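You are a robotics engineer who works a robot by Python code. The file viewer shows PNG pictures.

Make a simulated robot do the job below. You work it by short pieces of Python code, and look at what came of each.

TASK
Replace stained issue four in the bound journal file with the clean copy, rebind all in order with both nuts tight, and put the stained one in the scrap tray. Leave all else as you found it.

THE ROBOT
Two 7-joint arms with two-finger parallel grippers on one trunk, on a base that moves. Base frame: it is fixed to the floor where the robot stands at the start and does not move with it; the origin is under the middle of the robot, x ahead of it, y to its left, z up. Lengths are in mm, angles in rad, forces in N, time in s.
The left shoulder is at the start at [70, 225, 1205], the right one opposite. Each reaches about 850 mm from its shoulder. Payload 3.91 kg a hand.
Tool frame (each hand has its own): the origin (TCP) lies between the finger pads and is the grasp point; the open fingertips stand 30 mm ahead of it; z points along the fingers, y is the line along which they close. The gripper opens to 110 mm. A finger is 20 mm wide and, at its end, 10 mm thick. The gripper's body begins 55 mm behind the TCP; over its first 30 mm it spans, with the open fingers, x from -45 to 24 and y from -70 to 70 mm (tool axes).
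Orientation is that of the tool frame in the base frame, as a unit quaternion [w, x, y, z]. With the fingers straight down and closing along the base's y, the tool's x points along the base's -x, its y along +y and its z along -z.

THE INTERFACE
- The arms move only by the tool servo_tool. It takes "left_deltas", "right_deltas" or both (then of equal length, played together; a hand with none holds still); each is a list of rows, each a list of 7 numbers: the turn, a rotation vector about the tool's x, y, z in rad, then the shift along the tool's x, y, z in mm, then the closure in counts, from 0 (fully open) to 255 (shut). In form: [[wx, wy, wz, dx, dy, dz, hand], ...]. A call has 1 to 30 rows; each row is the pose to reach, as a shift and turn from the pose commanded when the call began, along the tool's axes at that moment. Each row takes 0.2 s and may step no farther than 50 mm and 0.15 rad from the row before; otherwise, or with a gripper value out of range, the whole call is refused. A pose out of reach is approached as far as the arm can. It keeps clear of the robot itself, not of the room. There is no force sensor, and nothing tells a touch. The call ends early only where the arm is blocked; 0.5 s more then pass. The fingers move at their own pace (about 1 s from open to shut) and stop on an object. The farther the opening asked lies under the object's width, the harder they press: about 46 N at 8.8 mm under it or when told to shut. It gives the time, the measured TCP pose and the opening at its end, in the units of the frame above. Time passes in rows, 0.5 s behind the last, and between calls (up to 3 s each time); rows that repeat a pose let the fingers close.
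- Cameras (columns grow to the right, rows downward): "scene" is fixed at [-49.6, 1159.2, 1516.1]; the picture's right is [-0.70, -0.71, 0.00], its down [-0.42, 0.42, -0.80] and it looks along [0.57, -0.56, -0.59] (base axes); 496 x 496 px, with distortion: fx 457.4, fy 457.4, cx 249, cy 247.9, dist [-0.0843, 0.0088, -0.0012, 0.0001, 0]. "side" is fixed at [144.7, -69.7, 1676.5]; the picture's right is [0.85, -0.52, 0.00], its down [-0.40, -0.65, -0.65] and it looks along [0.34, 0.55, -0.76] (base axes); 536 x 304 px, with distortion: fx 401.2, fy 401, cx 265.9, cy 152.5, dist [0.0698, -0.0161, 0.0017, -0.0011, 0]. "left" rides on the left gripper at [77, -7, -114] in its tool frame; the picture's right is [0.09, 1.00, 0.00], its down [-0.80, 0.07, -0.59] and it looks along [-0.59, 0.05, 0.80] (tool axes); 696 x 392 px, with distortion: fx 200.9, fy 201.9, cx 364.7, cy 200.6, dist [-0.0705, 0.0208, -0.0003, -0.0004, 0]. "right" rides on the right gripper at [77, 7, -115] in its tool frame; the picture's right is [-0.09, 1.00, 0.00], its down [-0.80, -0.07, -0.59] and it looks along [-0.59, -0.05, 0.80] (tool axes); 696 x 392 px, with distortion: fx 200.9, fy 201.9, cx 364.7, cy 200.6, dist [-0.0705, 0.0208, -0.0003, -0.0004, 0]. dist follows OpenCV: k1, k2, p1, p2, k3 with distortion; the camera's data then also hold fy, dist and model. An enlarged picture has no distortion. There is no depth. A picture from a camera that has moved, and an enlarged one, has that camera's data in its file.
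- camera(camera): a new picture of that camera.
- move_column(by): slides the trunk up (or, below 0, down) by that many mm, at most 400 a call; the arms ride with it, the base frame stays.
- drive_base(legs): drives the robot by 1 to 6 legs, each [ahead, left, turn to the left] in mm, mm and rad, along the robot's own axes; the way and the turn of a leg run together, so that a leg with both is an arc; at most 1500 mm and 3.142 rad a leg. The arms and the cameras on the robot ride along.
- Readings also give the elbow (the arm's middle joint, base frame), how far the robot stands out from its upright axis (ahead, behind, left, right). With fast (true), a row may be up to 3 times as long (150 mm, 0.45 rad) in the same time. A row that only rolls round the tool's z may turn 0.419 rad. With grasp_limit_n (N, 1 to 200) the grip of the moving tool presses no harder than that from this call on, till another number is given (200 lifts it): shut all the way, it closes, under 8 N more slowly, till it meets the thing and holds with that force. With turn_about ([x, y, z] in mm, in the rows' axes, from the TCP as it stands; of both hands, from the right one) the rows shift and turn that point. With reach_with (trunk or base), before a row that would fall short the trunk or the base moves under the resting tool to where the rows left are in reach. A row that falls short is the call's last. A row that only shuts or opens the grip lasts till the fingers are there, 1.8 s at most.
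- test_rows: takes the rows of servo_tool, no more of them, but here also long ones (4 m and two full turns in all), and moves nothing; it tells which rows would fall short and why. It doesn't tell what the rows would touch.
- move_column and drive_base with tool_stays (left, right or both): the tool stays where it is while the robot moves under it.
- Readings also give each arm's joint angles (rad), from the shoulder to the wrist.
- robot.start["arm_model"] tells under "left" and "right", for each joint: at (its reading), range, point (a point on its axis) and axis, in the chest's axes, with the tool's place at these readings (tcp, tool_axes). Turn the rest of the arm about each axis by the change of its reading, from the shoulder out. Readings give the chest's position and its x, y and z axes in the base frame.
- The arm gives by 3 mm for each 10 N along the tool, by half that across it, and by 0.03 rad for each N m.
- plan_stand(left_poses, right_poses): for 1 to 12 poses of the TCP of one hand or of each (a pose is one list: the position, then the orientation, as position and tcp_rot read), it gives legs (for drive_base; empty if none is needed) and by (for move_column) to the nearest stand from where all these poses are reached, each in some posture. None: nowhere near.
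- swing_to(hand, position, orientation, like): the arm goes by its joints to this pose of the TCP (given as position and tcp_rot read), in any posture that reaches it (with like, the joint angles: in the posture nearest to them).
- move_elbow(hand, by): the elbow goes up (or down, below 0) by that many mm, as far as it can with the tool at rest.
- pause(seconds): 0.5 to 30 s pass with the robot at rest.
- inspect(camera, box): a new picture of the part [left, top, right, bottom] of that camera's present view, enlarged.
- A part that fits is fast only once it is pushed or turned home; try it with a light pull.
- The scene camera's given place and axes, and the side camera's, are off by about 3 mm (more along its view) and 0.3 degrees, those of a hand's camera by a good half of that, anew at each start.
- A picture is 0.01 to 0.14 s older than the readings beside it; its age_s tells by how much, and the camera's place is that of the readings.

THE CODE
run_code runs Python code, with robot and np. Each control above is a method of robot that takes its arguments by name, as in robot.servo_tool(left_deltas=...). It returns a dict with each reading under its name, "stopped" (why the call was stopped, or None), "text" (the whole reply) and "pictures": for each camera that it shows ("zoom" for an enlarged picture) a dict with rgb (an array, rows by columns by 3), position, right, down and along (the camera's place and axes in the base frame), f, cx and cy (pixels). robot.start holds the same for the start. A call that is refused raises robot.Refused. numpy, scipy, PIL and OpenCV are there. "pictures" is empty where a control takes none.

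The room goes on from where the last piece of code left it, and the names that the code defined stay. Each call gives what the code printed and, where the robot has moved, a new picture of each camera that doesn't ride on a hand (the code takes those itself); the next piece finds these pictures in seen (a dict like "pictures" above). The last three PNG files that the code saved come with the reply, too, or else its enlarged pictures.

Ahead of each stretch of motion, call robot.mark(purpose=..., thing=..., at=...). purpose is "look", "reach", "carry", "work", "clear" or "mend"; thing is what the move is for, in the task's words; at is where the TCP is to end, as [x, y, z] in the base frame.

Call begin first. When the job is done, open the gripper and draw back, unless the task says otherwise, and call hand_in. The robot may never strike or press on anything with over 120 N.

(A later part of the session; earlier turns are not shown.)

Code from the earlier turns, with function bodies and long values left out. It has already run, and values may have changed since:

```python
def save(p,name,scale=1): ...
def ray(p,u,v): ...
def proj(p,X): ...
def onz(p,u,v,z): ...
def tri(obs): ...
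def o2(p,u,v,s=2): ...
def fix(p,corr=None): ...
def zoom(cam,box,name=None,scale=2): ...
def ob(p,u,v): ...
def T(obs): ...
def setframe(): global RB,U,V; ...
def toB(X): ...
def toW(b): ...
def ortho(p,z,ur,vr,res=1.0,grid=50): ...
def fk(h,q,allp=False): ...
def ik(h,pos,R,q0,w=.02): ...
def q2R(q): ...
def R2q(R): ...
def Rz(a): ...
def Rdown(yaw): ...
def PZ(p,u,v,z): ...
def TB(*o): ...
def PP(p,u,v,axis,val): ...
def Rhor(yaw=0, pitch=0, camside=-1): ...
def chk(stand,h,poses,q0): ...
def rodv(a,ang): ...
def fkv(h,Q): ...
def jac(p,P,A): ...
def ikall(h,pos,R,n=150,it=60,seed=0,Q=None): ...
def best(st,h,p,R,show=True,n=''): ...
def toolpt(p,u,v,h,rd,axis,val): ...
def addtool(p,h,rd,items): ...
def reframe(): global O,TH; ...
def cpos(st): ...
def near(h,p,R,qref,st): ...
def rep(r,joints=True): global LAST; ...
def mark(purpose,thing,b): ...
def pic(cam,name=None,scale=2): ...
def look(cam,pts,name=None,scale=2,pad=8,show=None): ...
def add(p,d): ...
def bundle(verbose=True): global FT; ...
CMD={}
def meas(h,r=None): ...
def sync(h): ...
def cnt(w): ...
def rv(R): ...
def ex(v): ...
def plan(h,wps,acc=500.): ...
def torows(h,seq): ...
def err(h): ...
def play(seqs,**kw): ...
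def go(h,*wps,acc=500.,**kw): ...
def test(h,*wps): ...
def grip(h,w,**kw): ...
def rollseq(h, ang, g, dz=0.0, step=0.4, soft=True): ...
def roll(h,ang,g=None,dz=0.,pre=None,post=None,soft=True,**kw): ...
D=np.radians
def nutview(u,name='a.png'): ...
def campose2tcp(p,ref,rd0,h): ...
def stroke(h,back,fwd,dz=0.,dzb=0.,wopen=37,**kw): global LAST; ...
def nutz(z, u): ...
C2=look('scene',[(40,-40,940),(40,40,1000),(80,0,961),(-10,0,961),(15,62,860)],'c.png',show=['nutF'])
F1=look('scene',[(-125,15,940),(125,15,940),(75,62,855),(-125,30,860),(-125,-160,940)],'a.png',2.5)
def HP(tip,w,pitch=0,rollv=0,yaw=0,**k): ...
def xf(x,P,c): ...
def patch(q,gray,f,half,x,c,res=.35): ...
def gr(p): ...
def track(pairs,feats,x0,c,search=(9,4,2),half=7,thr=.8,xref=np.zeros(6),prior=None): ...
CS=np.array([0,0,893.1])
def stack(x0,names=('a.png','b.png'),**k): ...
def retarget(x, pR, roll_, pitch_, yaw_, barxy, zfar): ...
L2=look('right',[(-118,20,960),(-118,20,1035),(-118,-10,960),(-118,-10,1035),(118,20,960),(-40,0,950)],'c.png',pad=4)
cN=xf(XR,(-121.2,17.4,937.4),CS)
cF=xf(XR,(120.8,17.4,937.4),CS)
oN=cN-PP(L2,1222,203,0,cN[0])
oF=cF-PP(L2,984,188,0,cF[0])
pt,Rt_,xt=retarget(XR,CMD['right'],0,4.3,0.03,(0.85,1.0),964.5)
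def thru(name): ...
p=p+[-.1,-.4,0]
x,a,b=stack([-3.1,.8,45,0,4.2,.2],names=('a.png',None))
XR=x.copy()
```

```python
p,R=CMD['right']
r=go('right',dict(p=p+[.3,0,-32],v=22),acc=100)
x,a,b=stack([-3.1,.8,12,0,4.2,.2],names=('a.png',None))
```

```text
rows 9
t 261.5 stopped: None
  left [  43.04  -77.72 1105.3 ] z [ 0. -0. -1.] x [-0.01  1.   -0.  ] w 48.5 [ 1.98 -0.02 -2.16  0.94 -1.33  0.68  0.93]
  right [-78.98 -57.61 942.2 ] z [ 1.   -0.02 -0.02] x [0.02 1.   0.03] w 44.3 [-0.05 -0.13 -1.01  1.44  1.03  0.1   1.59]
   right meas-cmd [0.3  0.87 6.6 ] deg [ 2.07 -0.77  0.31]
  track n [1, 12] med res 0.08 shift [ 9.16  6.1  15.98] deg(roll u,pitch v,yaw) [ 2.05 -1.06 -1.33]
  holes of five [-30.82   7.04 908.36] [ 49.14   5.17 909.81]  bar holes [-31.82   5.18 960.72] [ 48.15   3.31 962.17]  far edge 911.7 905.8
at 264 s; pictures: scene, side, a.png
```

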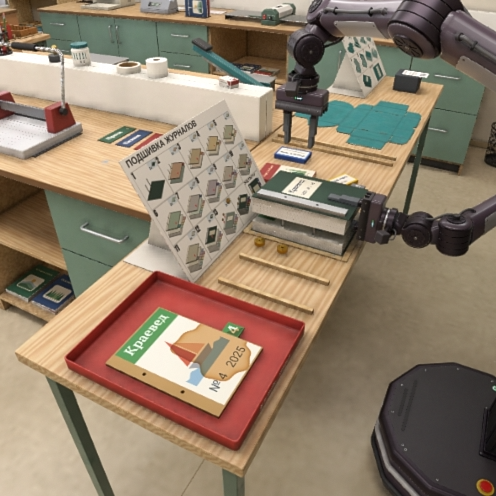

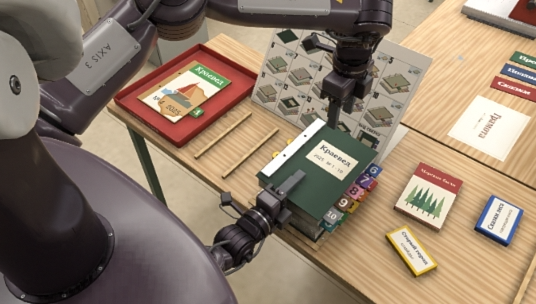

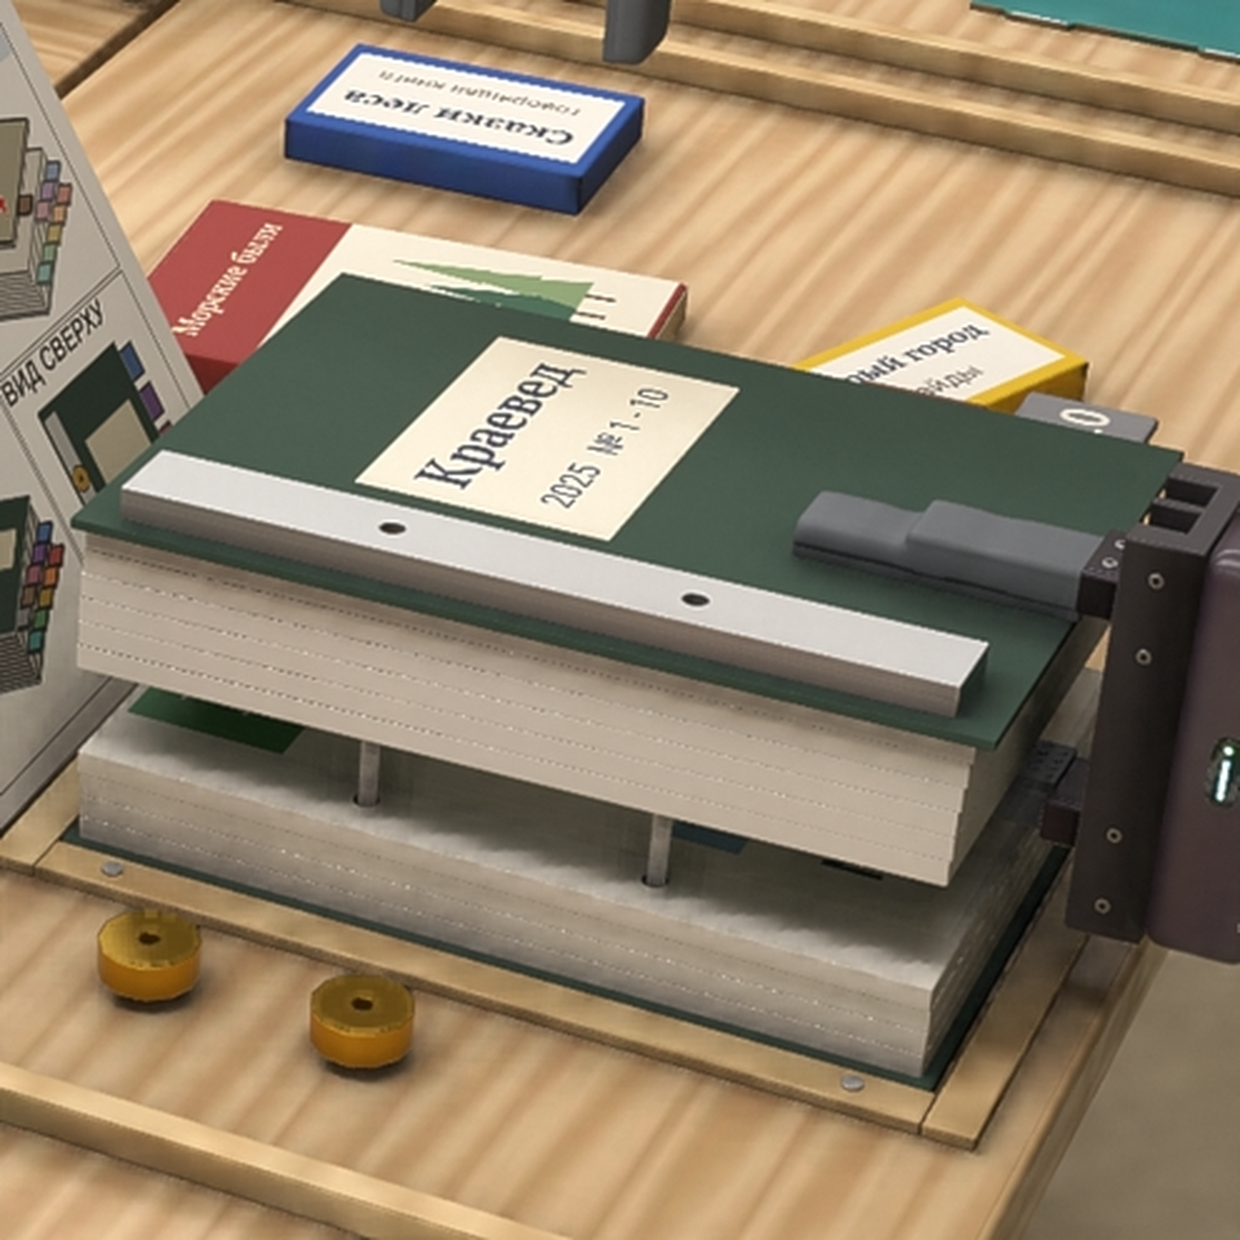

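```python
x,a,b=stack([-1,1,26,2,0,0],names=(None,None)); XS=x.copy()
L1=thru('a.png')
L2=look('right',[(-118,20,915),(-118,20,975),(-118,-10,915),(-118,-10,975),(118,20,915),(-40,0,893)],'b.png',pad=4)
L3=look('side',[(-60,15,970),(60,15,970),(-60,-15,970),(60,-15,970)],'c.png',2.5,pad=3)
```

```text
track n [14, 14] med res 0.05 shift [-1.53  1.71 27.58] deg(roll u,pitch v,yaw) [ 2.46  0.51 -0.09]
  holes of five [-41.53   1.76 921.04] [ 38.47   1.66 920.33]  bar holes [-41.07  -0.49 973.39] [ 38.93  -0.6  972.68]  far edge 920.2 913.1
at 272 s; pictures: a.png, b.png, c.png
```

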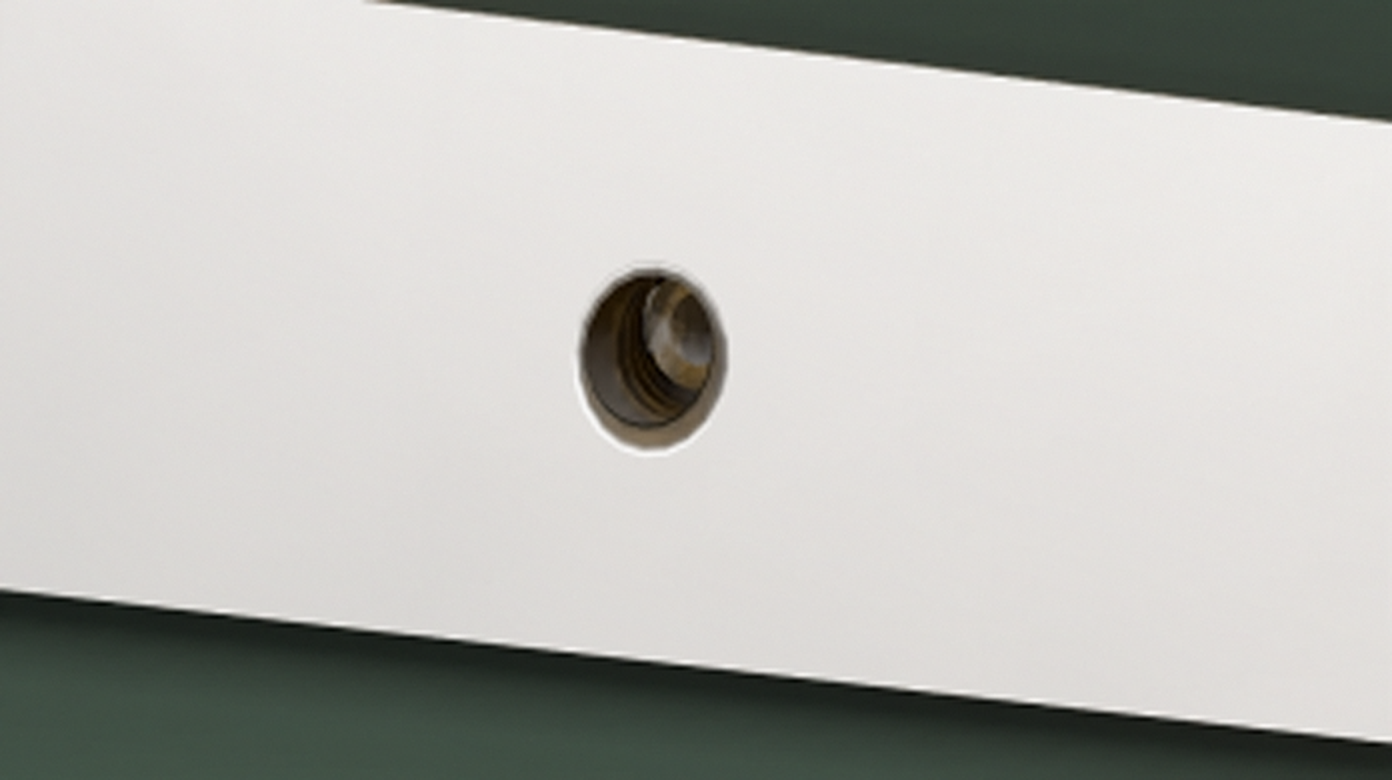

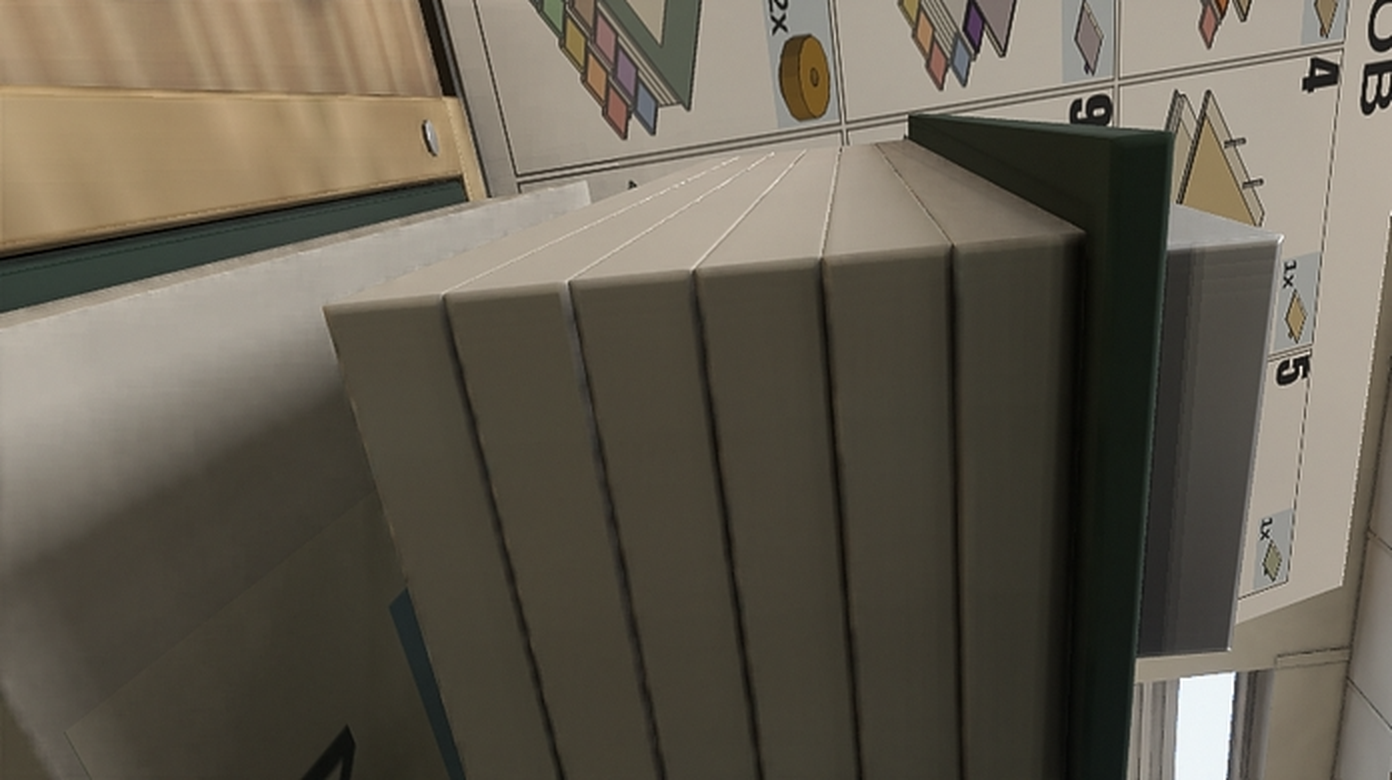

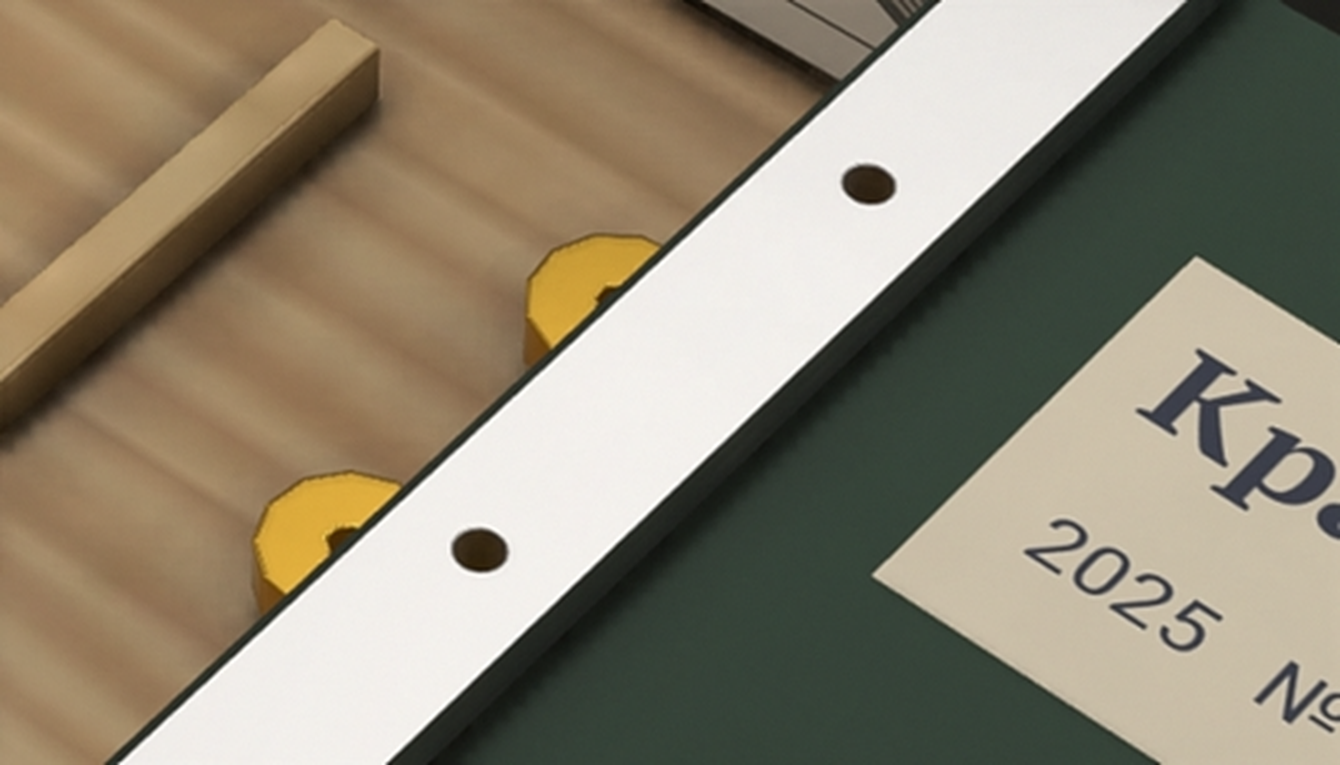

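```python
p,R=CMD['right']; print(p)
mark('mend','upper issues',(p[0],p[1],957.5))
r=go('right',dict(p=(p[0],p[1],957.5),v=22),acc=100)
x,a,b=stack([-3,.8,33,0,4.2,.1],names=(None,None)); XR=x.copy()
print('cover underside holes',xf(x,(-40,0,934.8),CS),xf(x,(40,0,934.8),CS))
L1=thru('a.png')
L3=look('scene',[(-122,13,925),(-122,13,985),(-100,-5,960)],'b.png',2,pad=4)
L4=look('scene',[(-50,13,893),(50,13,893),(-50,-5,930),(50,0,930)],'c.png',2,pad=4)
```

```text
[-79.28 -58.48 935.6 ]
rows 7
t 274.2 stopped: None
  left [  44.87  -78.23 1105.3 ] z [ 0. -0. -1.] x [-0.01  1.   -0.  ] w 48.5 [ 1.99 -0.01 -2.16  0.96 -1.33  0.67  0.93]
  right [-78.6  -57.74 955.3 ] z [ 1.   -0.02 -0.08] x [ 0.02  1.   -0.  ] w 44.3 [-0.06 -0.12 -1.02  1.53  1.04  0.01  1.49]
   right meas-cmd [ 0.68  0.75 -2.2 ] deg [0.16 2.24 0.47]
  track n [14, 15] med res 0.05 shift [-3.08  1.06 34.78] deg(roll u,pitch v,yaw) [0.2  4.34 0.17]
  holes of five [-42.97   0.93 930.9 ] [ 36.8    1.19 924.85]  bar holes [-39.     0.76 983.15] [ 40.77   1.01 977.1 ]  far edge 919.0 918.4
cover underside holes [-39.81   0.8  972.48] [ 39.96   1.05 966.43]
at 281 s; pictures: scene, side, a.png, b.png, c.png
```

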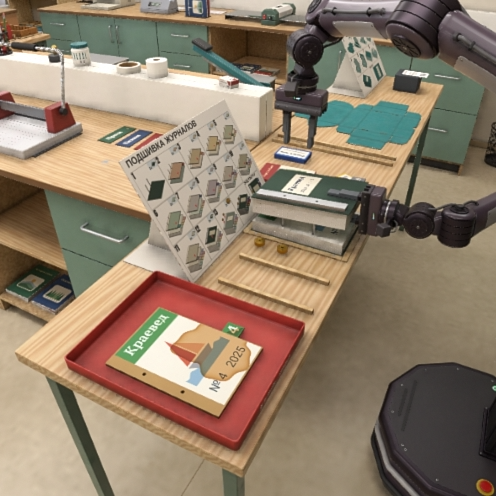

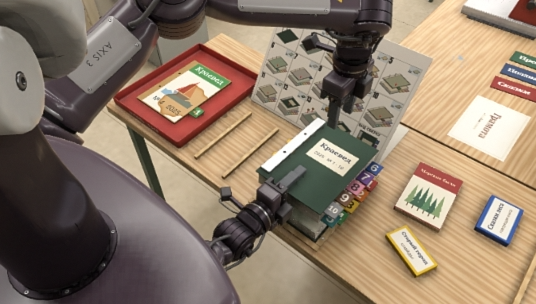

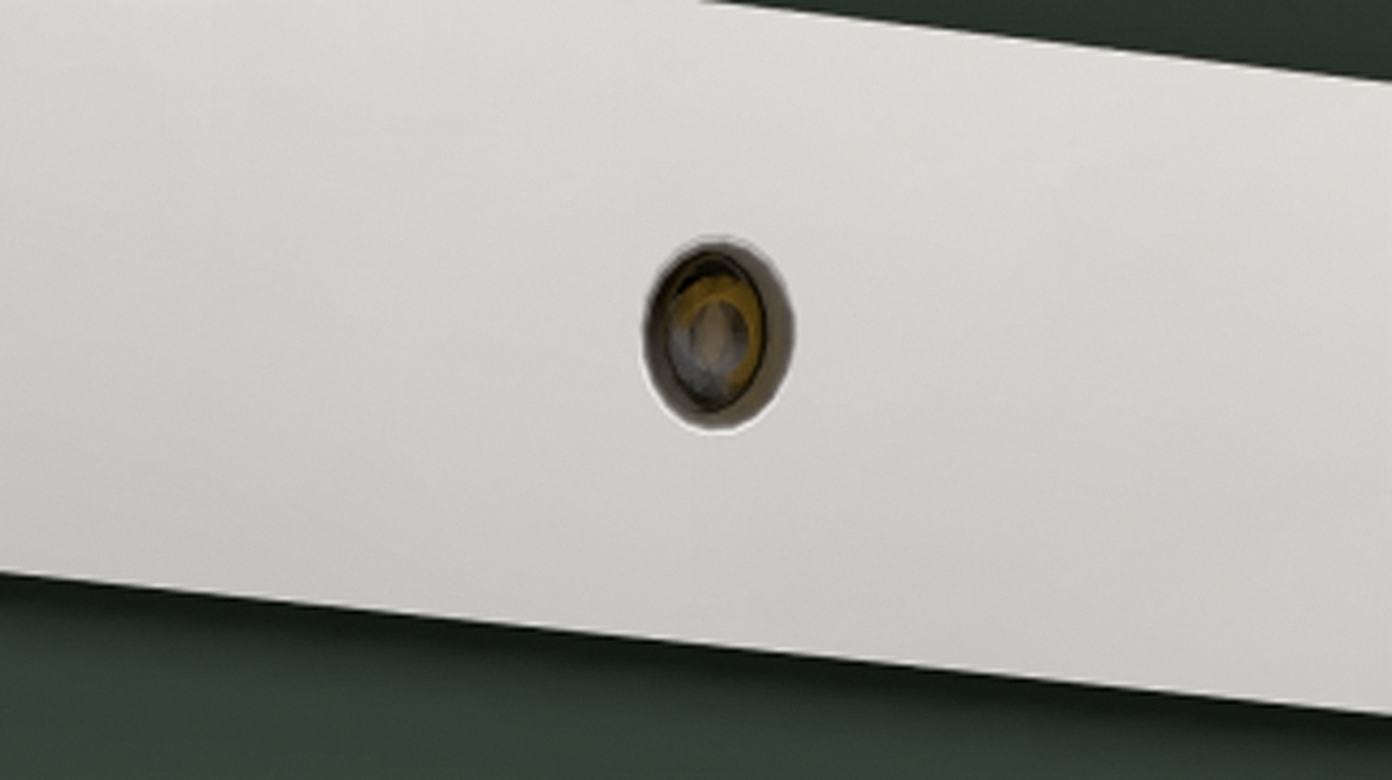

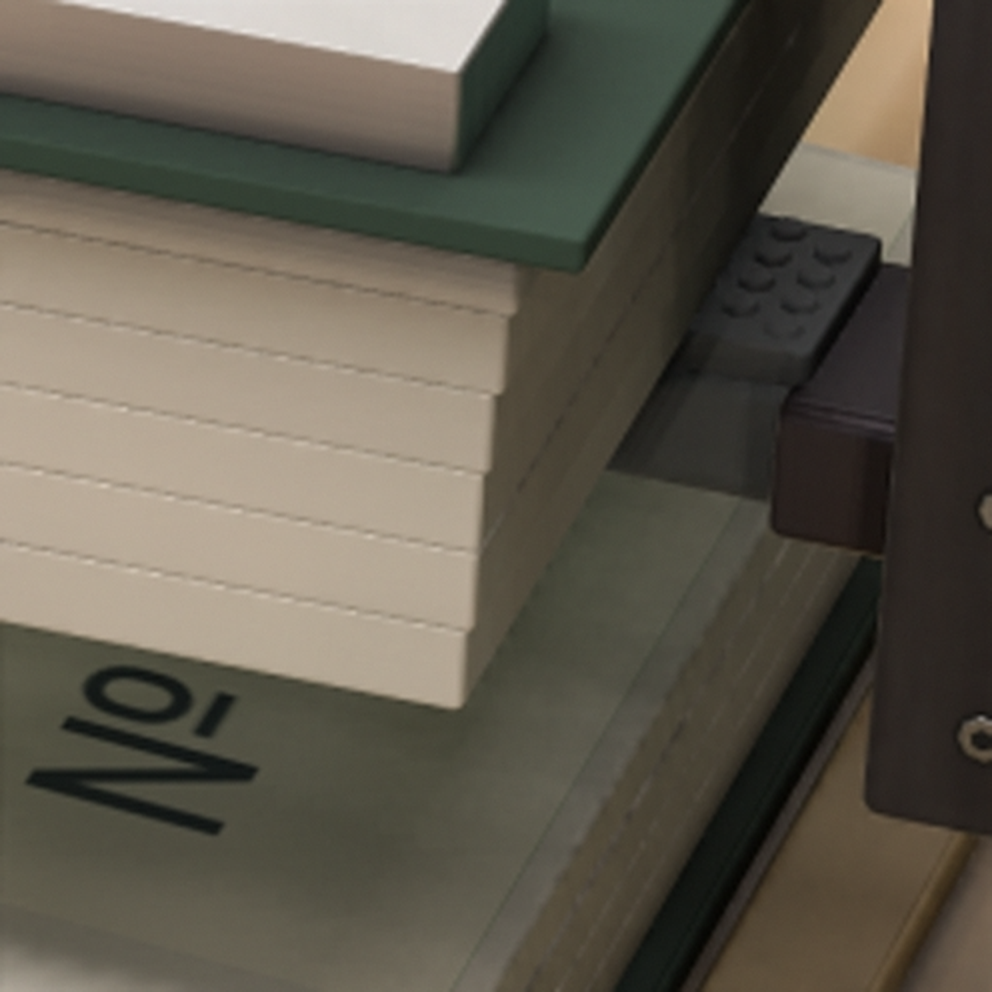

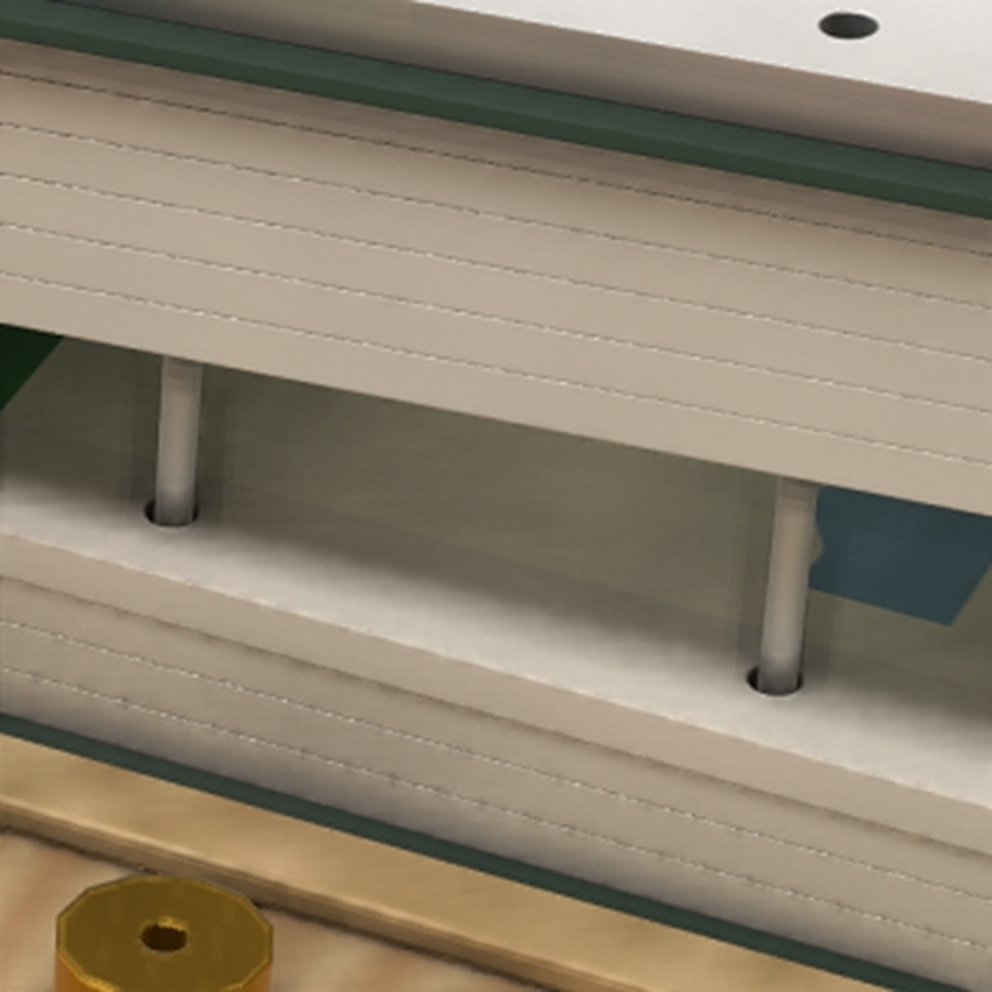

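```python
p,R=CMD['right']; p=p+[.9,-.15,0]
mark('carry','upper issues',p+[0,0,-23])
r=go('right',dict(p=p+[0,0,-1.5],v=5),dict(p=p+[0,0,-13.5],v=9),acc=100)
x,a,b=stack([-2.5,.8,22,0,4,.1],names=('b.png',None)); XR=x.copy()
print('cover underside holes',xf(x,(-40,0,934.8),CS),xf(x,(40,0,934.8),CS))
L1=thru('a.png')
```

```text
rows 9
t 283.1 stopped: None
  left [  43.23  -78.1  1105.4 ] z [ 0. -0. -1.] x [-0.01  1.   -0.  ] w 48.5 [ 1.98 -0.02 -2.16  0.95 -1.33  0.68  0.93]
  right [-79.33 -57.7  945.6 ] z [ 1.   -0.01 -0.05] x [0.01 1.   0.01] w 44.3 [-0.06 -0.12 -1.    1.48  1.02  0.07  1.55]
   right meas-cmd [-0.95  0.93  1.6 ] deg [1.08 0.51 0.62]
  track n [15, 13] med res 0.06 shift [-1.81  1.47 28.55] deg(roll u,pitch v,yaw) [1.58 2.29 0.12]
  holes of five [-41.78   1.36 923.24] [ 38.16   1.57 920.05]  bar holes [-39.68  -0.08 975.58] [ 40.25   0.13 972.39]  far edge 917.3 912.8
cover underside holes [-40.11   0.21 964.9 ] [ 39.83   0.42 961.7 ]
at 287 s; pictures: scene, side, b.png, a.png
```

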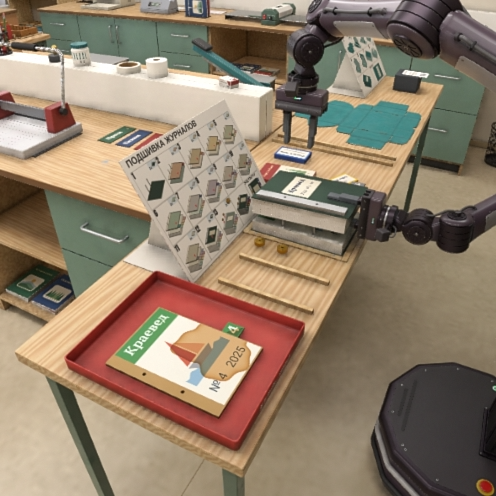

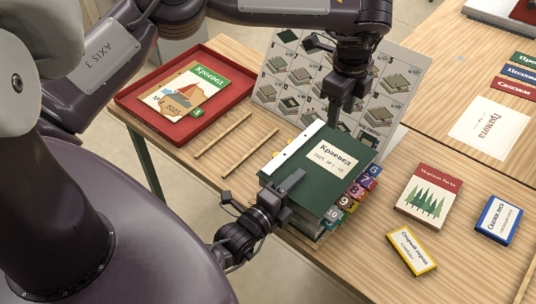

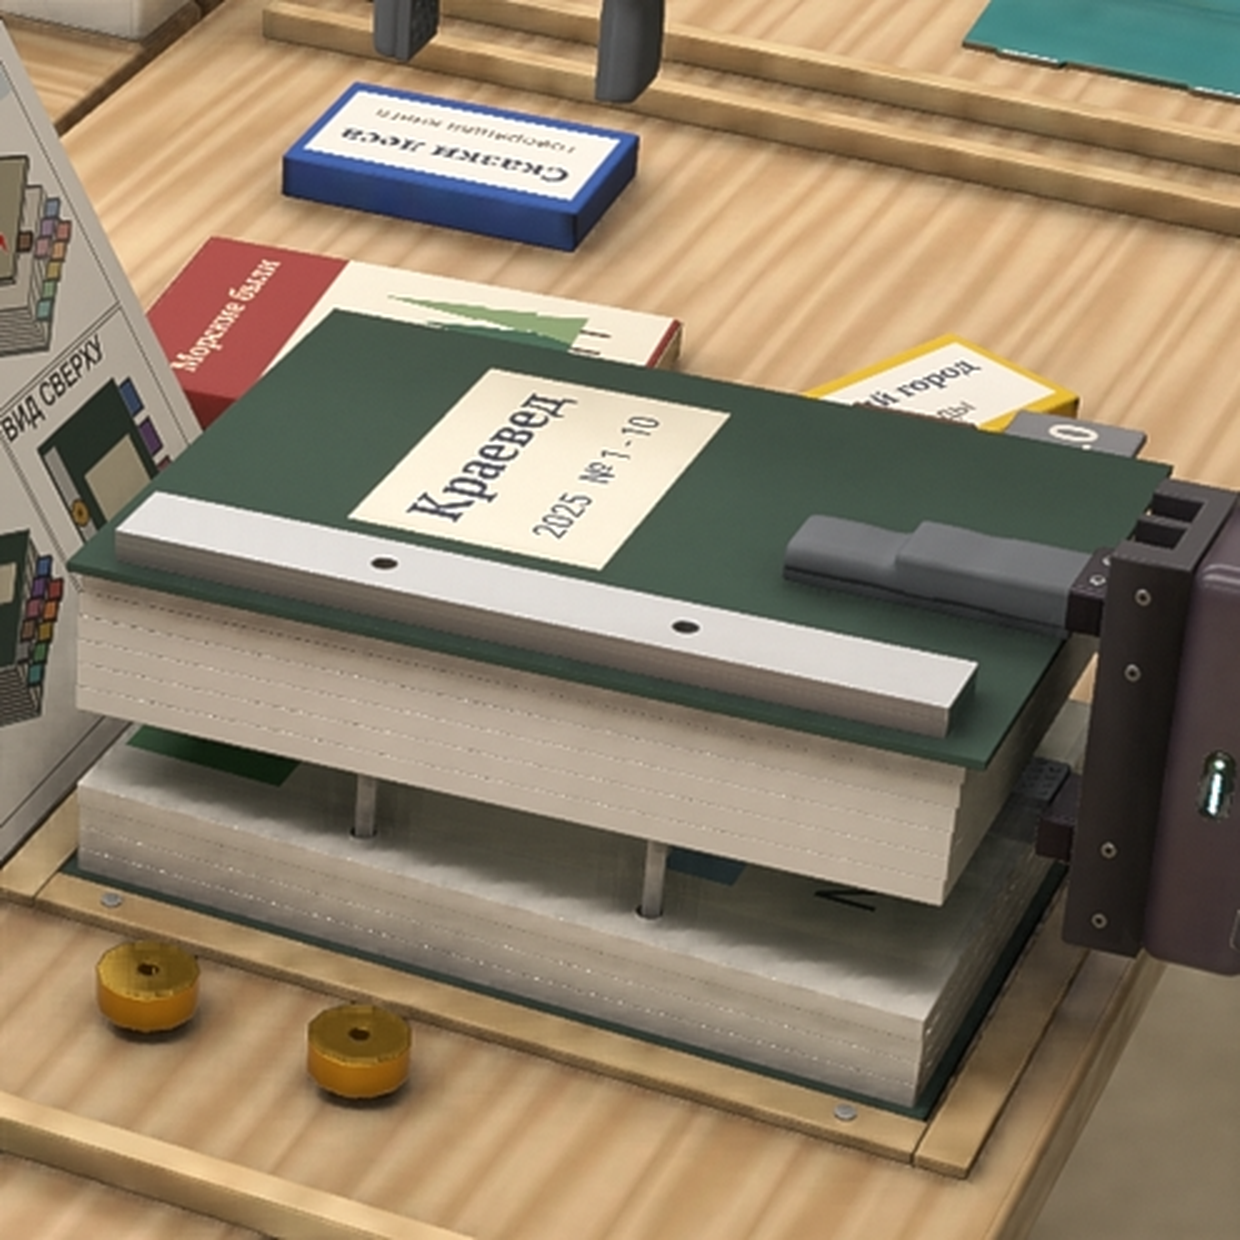

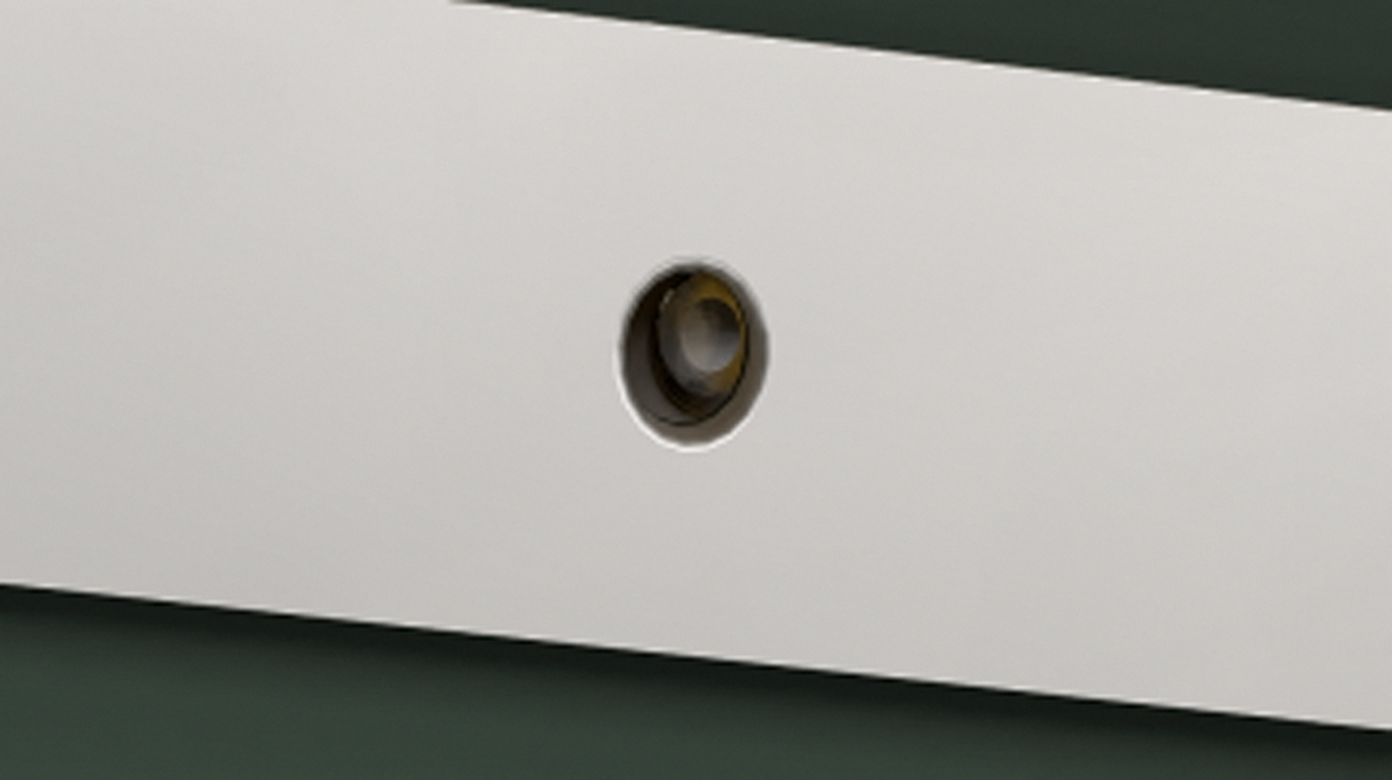

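```python
L5=look('scene',[(-122,13,922),(-122,13,975),(-105,0,950)],'a.png',2.5,pad=2)
L6=look('scene',[(122,13,912),(122,13,968),(105,0,950)],'b.png',2.5,pad=2)
print('earlier free state (pitch 4.34):')
for n,p in [('cover under',(580,270)),('10 top',(517,265)),('10 bot',(514,314)),('9 top',(508,318)),('9 bot',(503,393)),('8 top',(494,397)),('8 bot',(489,472)),('7 top',(483,475)),('7 bot',(479,548)),('6 top',(476,552)),('6 bot',(473,628)),('5 top',(466,633)),('5 bot',(463,709))]:
    vv=17.9 if n.startswith('cover') else 13.8
    q=PP(L3,*p,1,vv); print(n,q,'far hole u %.2f'%(q[0]+(161.2 if n.startswith('cover') else 157.3)*np.cos(D(4.34))))
print('ref sheets at rest', [PP(F1,*p,1,13.3) for p in [(934,778),(920,862),(102,550),(100,635)]], PP(F1,966,648,1,17.4))
```

```text
earlier free state (pitch 4.34):
cover under [-121.04   17.9   978.64] far hole u 39.70
10 top [-115.5    13.8   975.19] far hole u 41.35
10 bot [-115.83   13.8   971.02] far hole u 41.02
9 top [-115.44   13.8   970.55] far hole u 41.41
9 bot [-115.93   13.8   964.12] far hole u 40.92
8 top [-115.31   13.8   963.58] far hole u 41.54
8 bot [-115.8    13.8   957.09] far hole u 41.05
7 top [-115.39   13.8   956.71] far hole u 41.46
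7 bot [-115.93   13.8   950.36] far hole u 40.91
6 top [-115.76   13.8   949.95] far hole u 41.09
6 bot [-116.41   13.8   943.32] far hole u 40.43
5 top [-115.95   13.8   942.73] far hole u 40.90
5 bot [-116.61   13.8   936.05] far hole u 40.24
ref sheets at rest [array([-118.24,   13.3 ,  892.78]), array([-118.03,   13.3 ,  866.06]), array([116.98,  13.3 , 891.8 ]), array([117.28,  13.3 , 863.69])] [-121.95   17.4   936.15]
at 291 s; pictures: a.png, b.png
```

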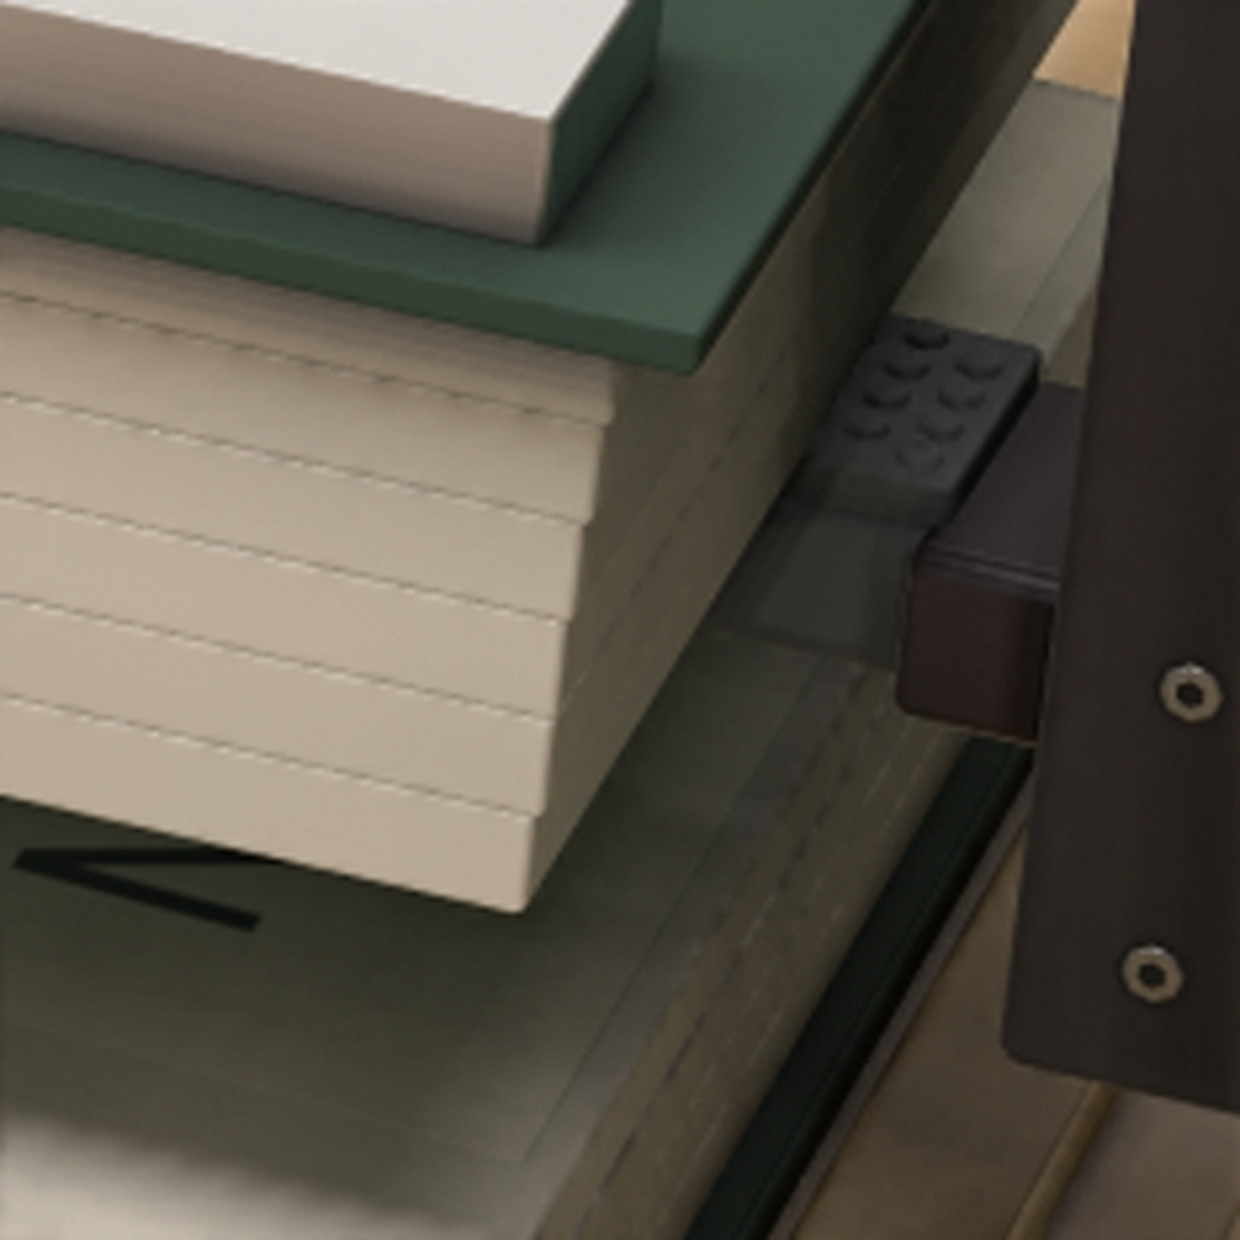

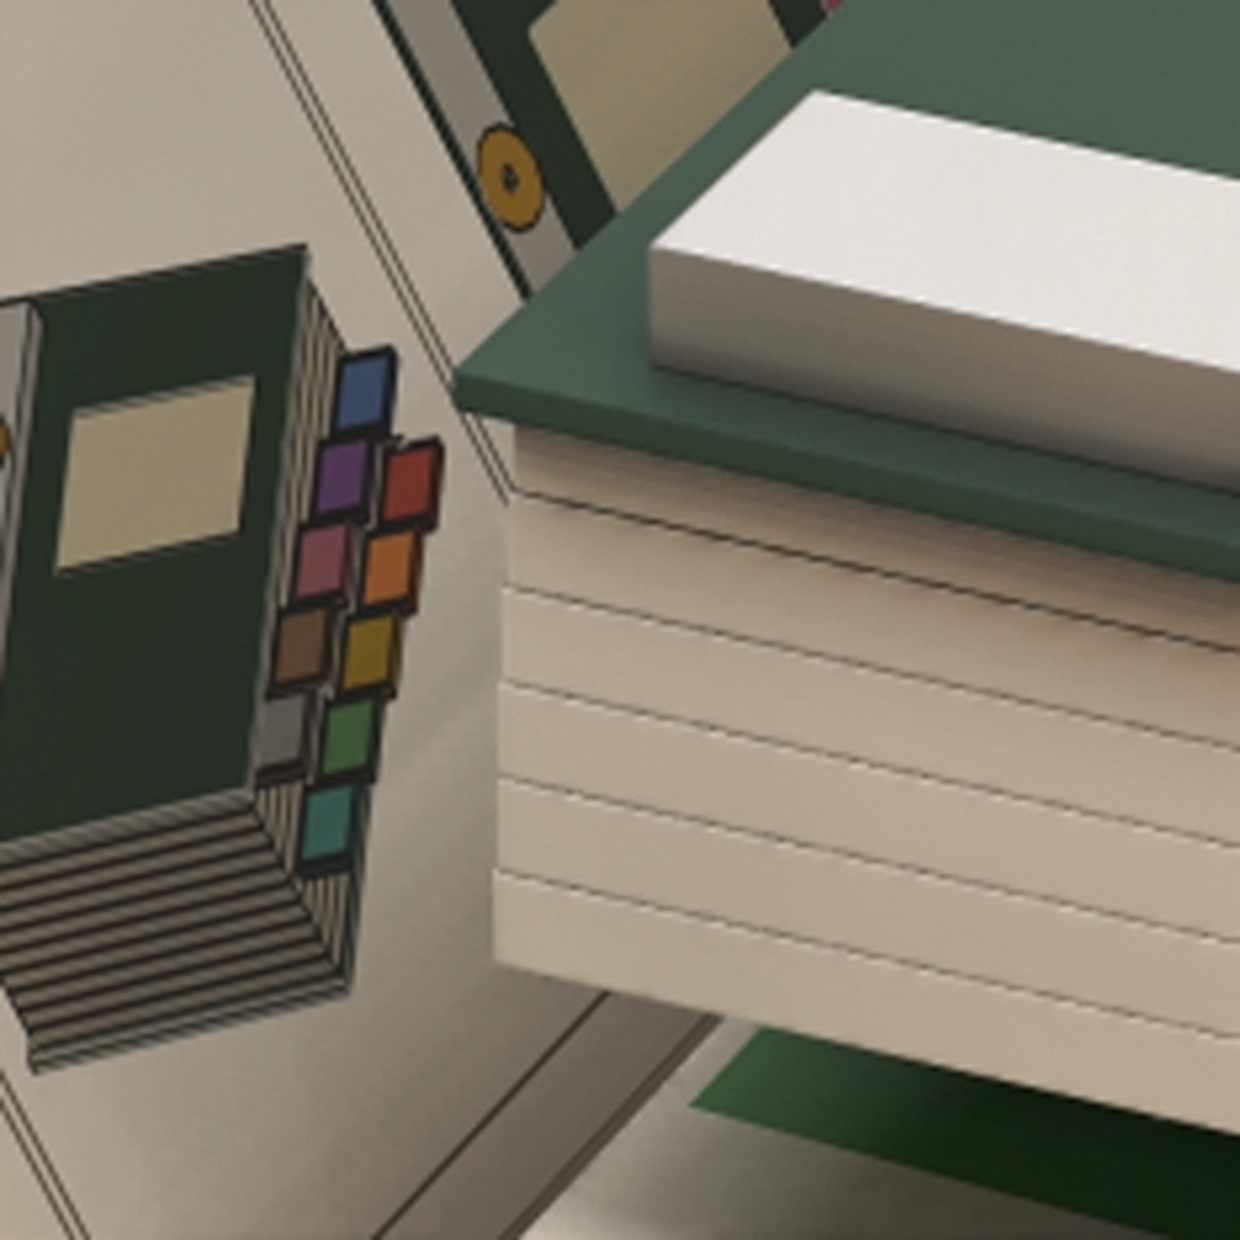

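```python
def inbundle(p,u,v,x,vv):
    _,a,b=ob(p,u,v); o,d=ray(fix(p),a,b); o=toB(o); d=d@RB
    Rm=ex(x[3:]); o=(o-CS-x[:3])@Rm+CS; d=d@Rm
    return o+d*(vv-o[1])/d[1]
cn=inbundle(L5,693,373,XR,17.4); cf=inbundle(L6,455,410,XR,17.4); print('cover',cn,cf,'centre',(cn[0]+cf[0])/2)
for n,a,b in [('10',(611,420),(516,490)),('9',(587,522),(510,586)),('8',(572,620),(503,680)),('7',(556,718),(499,776)),('6',(544,815),(498,868)),('5',(527,911),(495,958))]:
    pn=inbundle(L5,*a,XR,13.4); pf=inbundle(L6,*b,XR,13.4); print(n,pn,pf,'centre %.2f'%((pn[0]+pf[0])/2),'len %.1f'%(pf[0]-pn[0]))
z=np.zeros(6)
print('rest: cover',inbundle(C2,15,268,z,17.4),'sheet',inbundle(C2,43,330,z,13.4),inbundle(C2,42,457,z,13.4))
```

```text
cover [-121.45   17.4   934.38] [120.86  17.4  934.85] centre -0.29505984388663364
10 [-115.97   13.4   927.69] [118.57  13.4  927.65] centre 1.30 len 234.5
9 [-115.25   13.4   920.46] [119.11  13.4  920.52] centre 1.93 len 234.4
8 [-115.03   13.4   913.58] [119.73  13.4  913.46] centre 2.35 len 234.8
7 [-114.75   13.4   906.63] [120.13  13.4  906.26] centre 2.69 len 234.9
6 [-114.7    13.4   899.76] [120.31  13.4  899.35] centre 2.81 len 235.0
5 [-114.34   13.4   892.82] [120.64  13.4  892.51] centre 3.15 len 235.0
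rest: cover [120.82  17.4  933.99] sheet [116.98  13.4  919.74] [116.87  13.4  892.21]
at 291 s; pictures: none, as the robot has not moved
```

```python
p0,R0=CMD['right']; print(p0,rv(R0@Rhor(0,0,1).T)*57.3)
Rn=ex([0,D(4.6)-rv(R0@Rhor(0,0,1).T)[1],0])@R0
pf=np.array([p0[0]+.8,p0[1],945.5])
mark('mend','upper issues',pf)
ws=[40,43.2,46.4,49.6,52.8,56,59.2,62.4,65.6,68.8]
q=[]
for i,w in enumerate(ws):
    f=min(1,(i+1)/5)
    q.append((p0+(pf-p0)*f+[0,0,2.5*np.sin(np.pi*(i+1)/len(ws))],ex(rv(Rn@R0.T)*f)@R0,cnt(w)))
q.append(q[-1])
r=play({'right':q})
M1=look('scene',[(-135,15,975),(125,15,975),(75,40,860),(-150,30,860),(-150,-100,990)],'a.png',2.5)
M2=look('right',[(-118,20,890),(-118,20,985),(-118,-100,890),(-118,-100,985)],'b.png')
M3=look('left',[(70,20,965),(70,-20,965),(-70,20,965),(-70,-20,965)],'c.png')
```

```text
[-78.38 -58.63 944.  ] [-0.17  2.12 -1.4 ]
t 293.8 stopped: None
  left [  44.68  -76.9  1106.2 ] z [ 0. -0. -1.] x [-0.01  1.   -0.  ] w 48.5 [ 1.99 -0.02 -2.16  0.95 -1.33  0.68  0.93]
  right [-77.34 -57.74 944.5 ] z [ 1.   -0.02 -0.09] x [ 0.02  1.   -0.  ] w 69.7 [-0.06 -0.13 -1.    1.5   1.02  0.02  1.51]
   right meas-cmd [ 0.25  0.89 -1.  ] deg [0.16 0.35 0.47]
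at 294 s; pictures: scene, side, a.png, b.png, c.png
```

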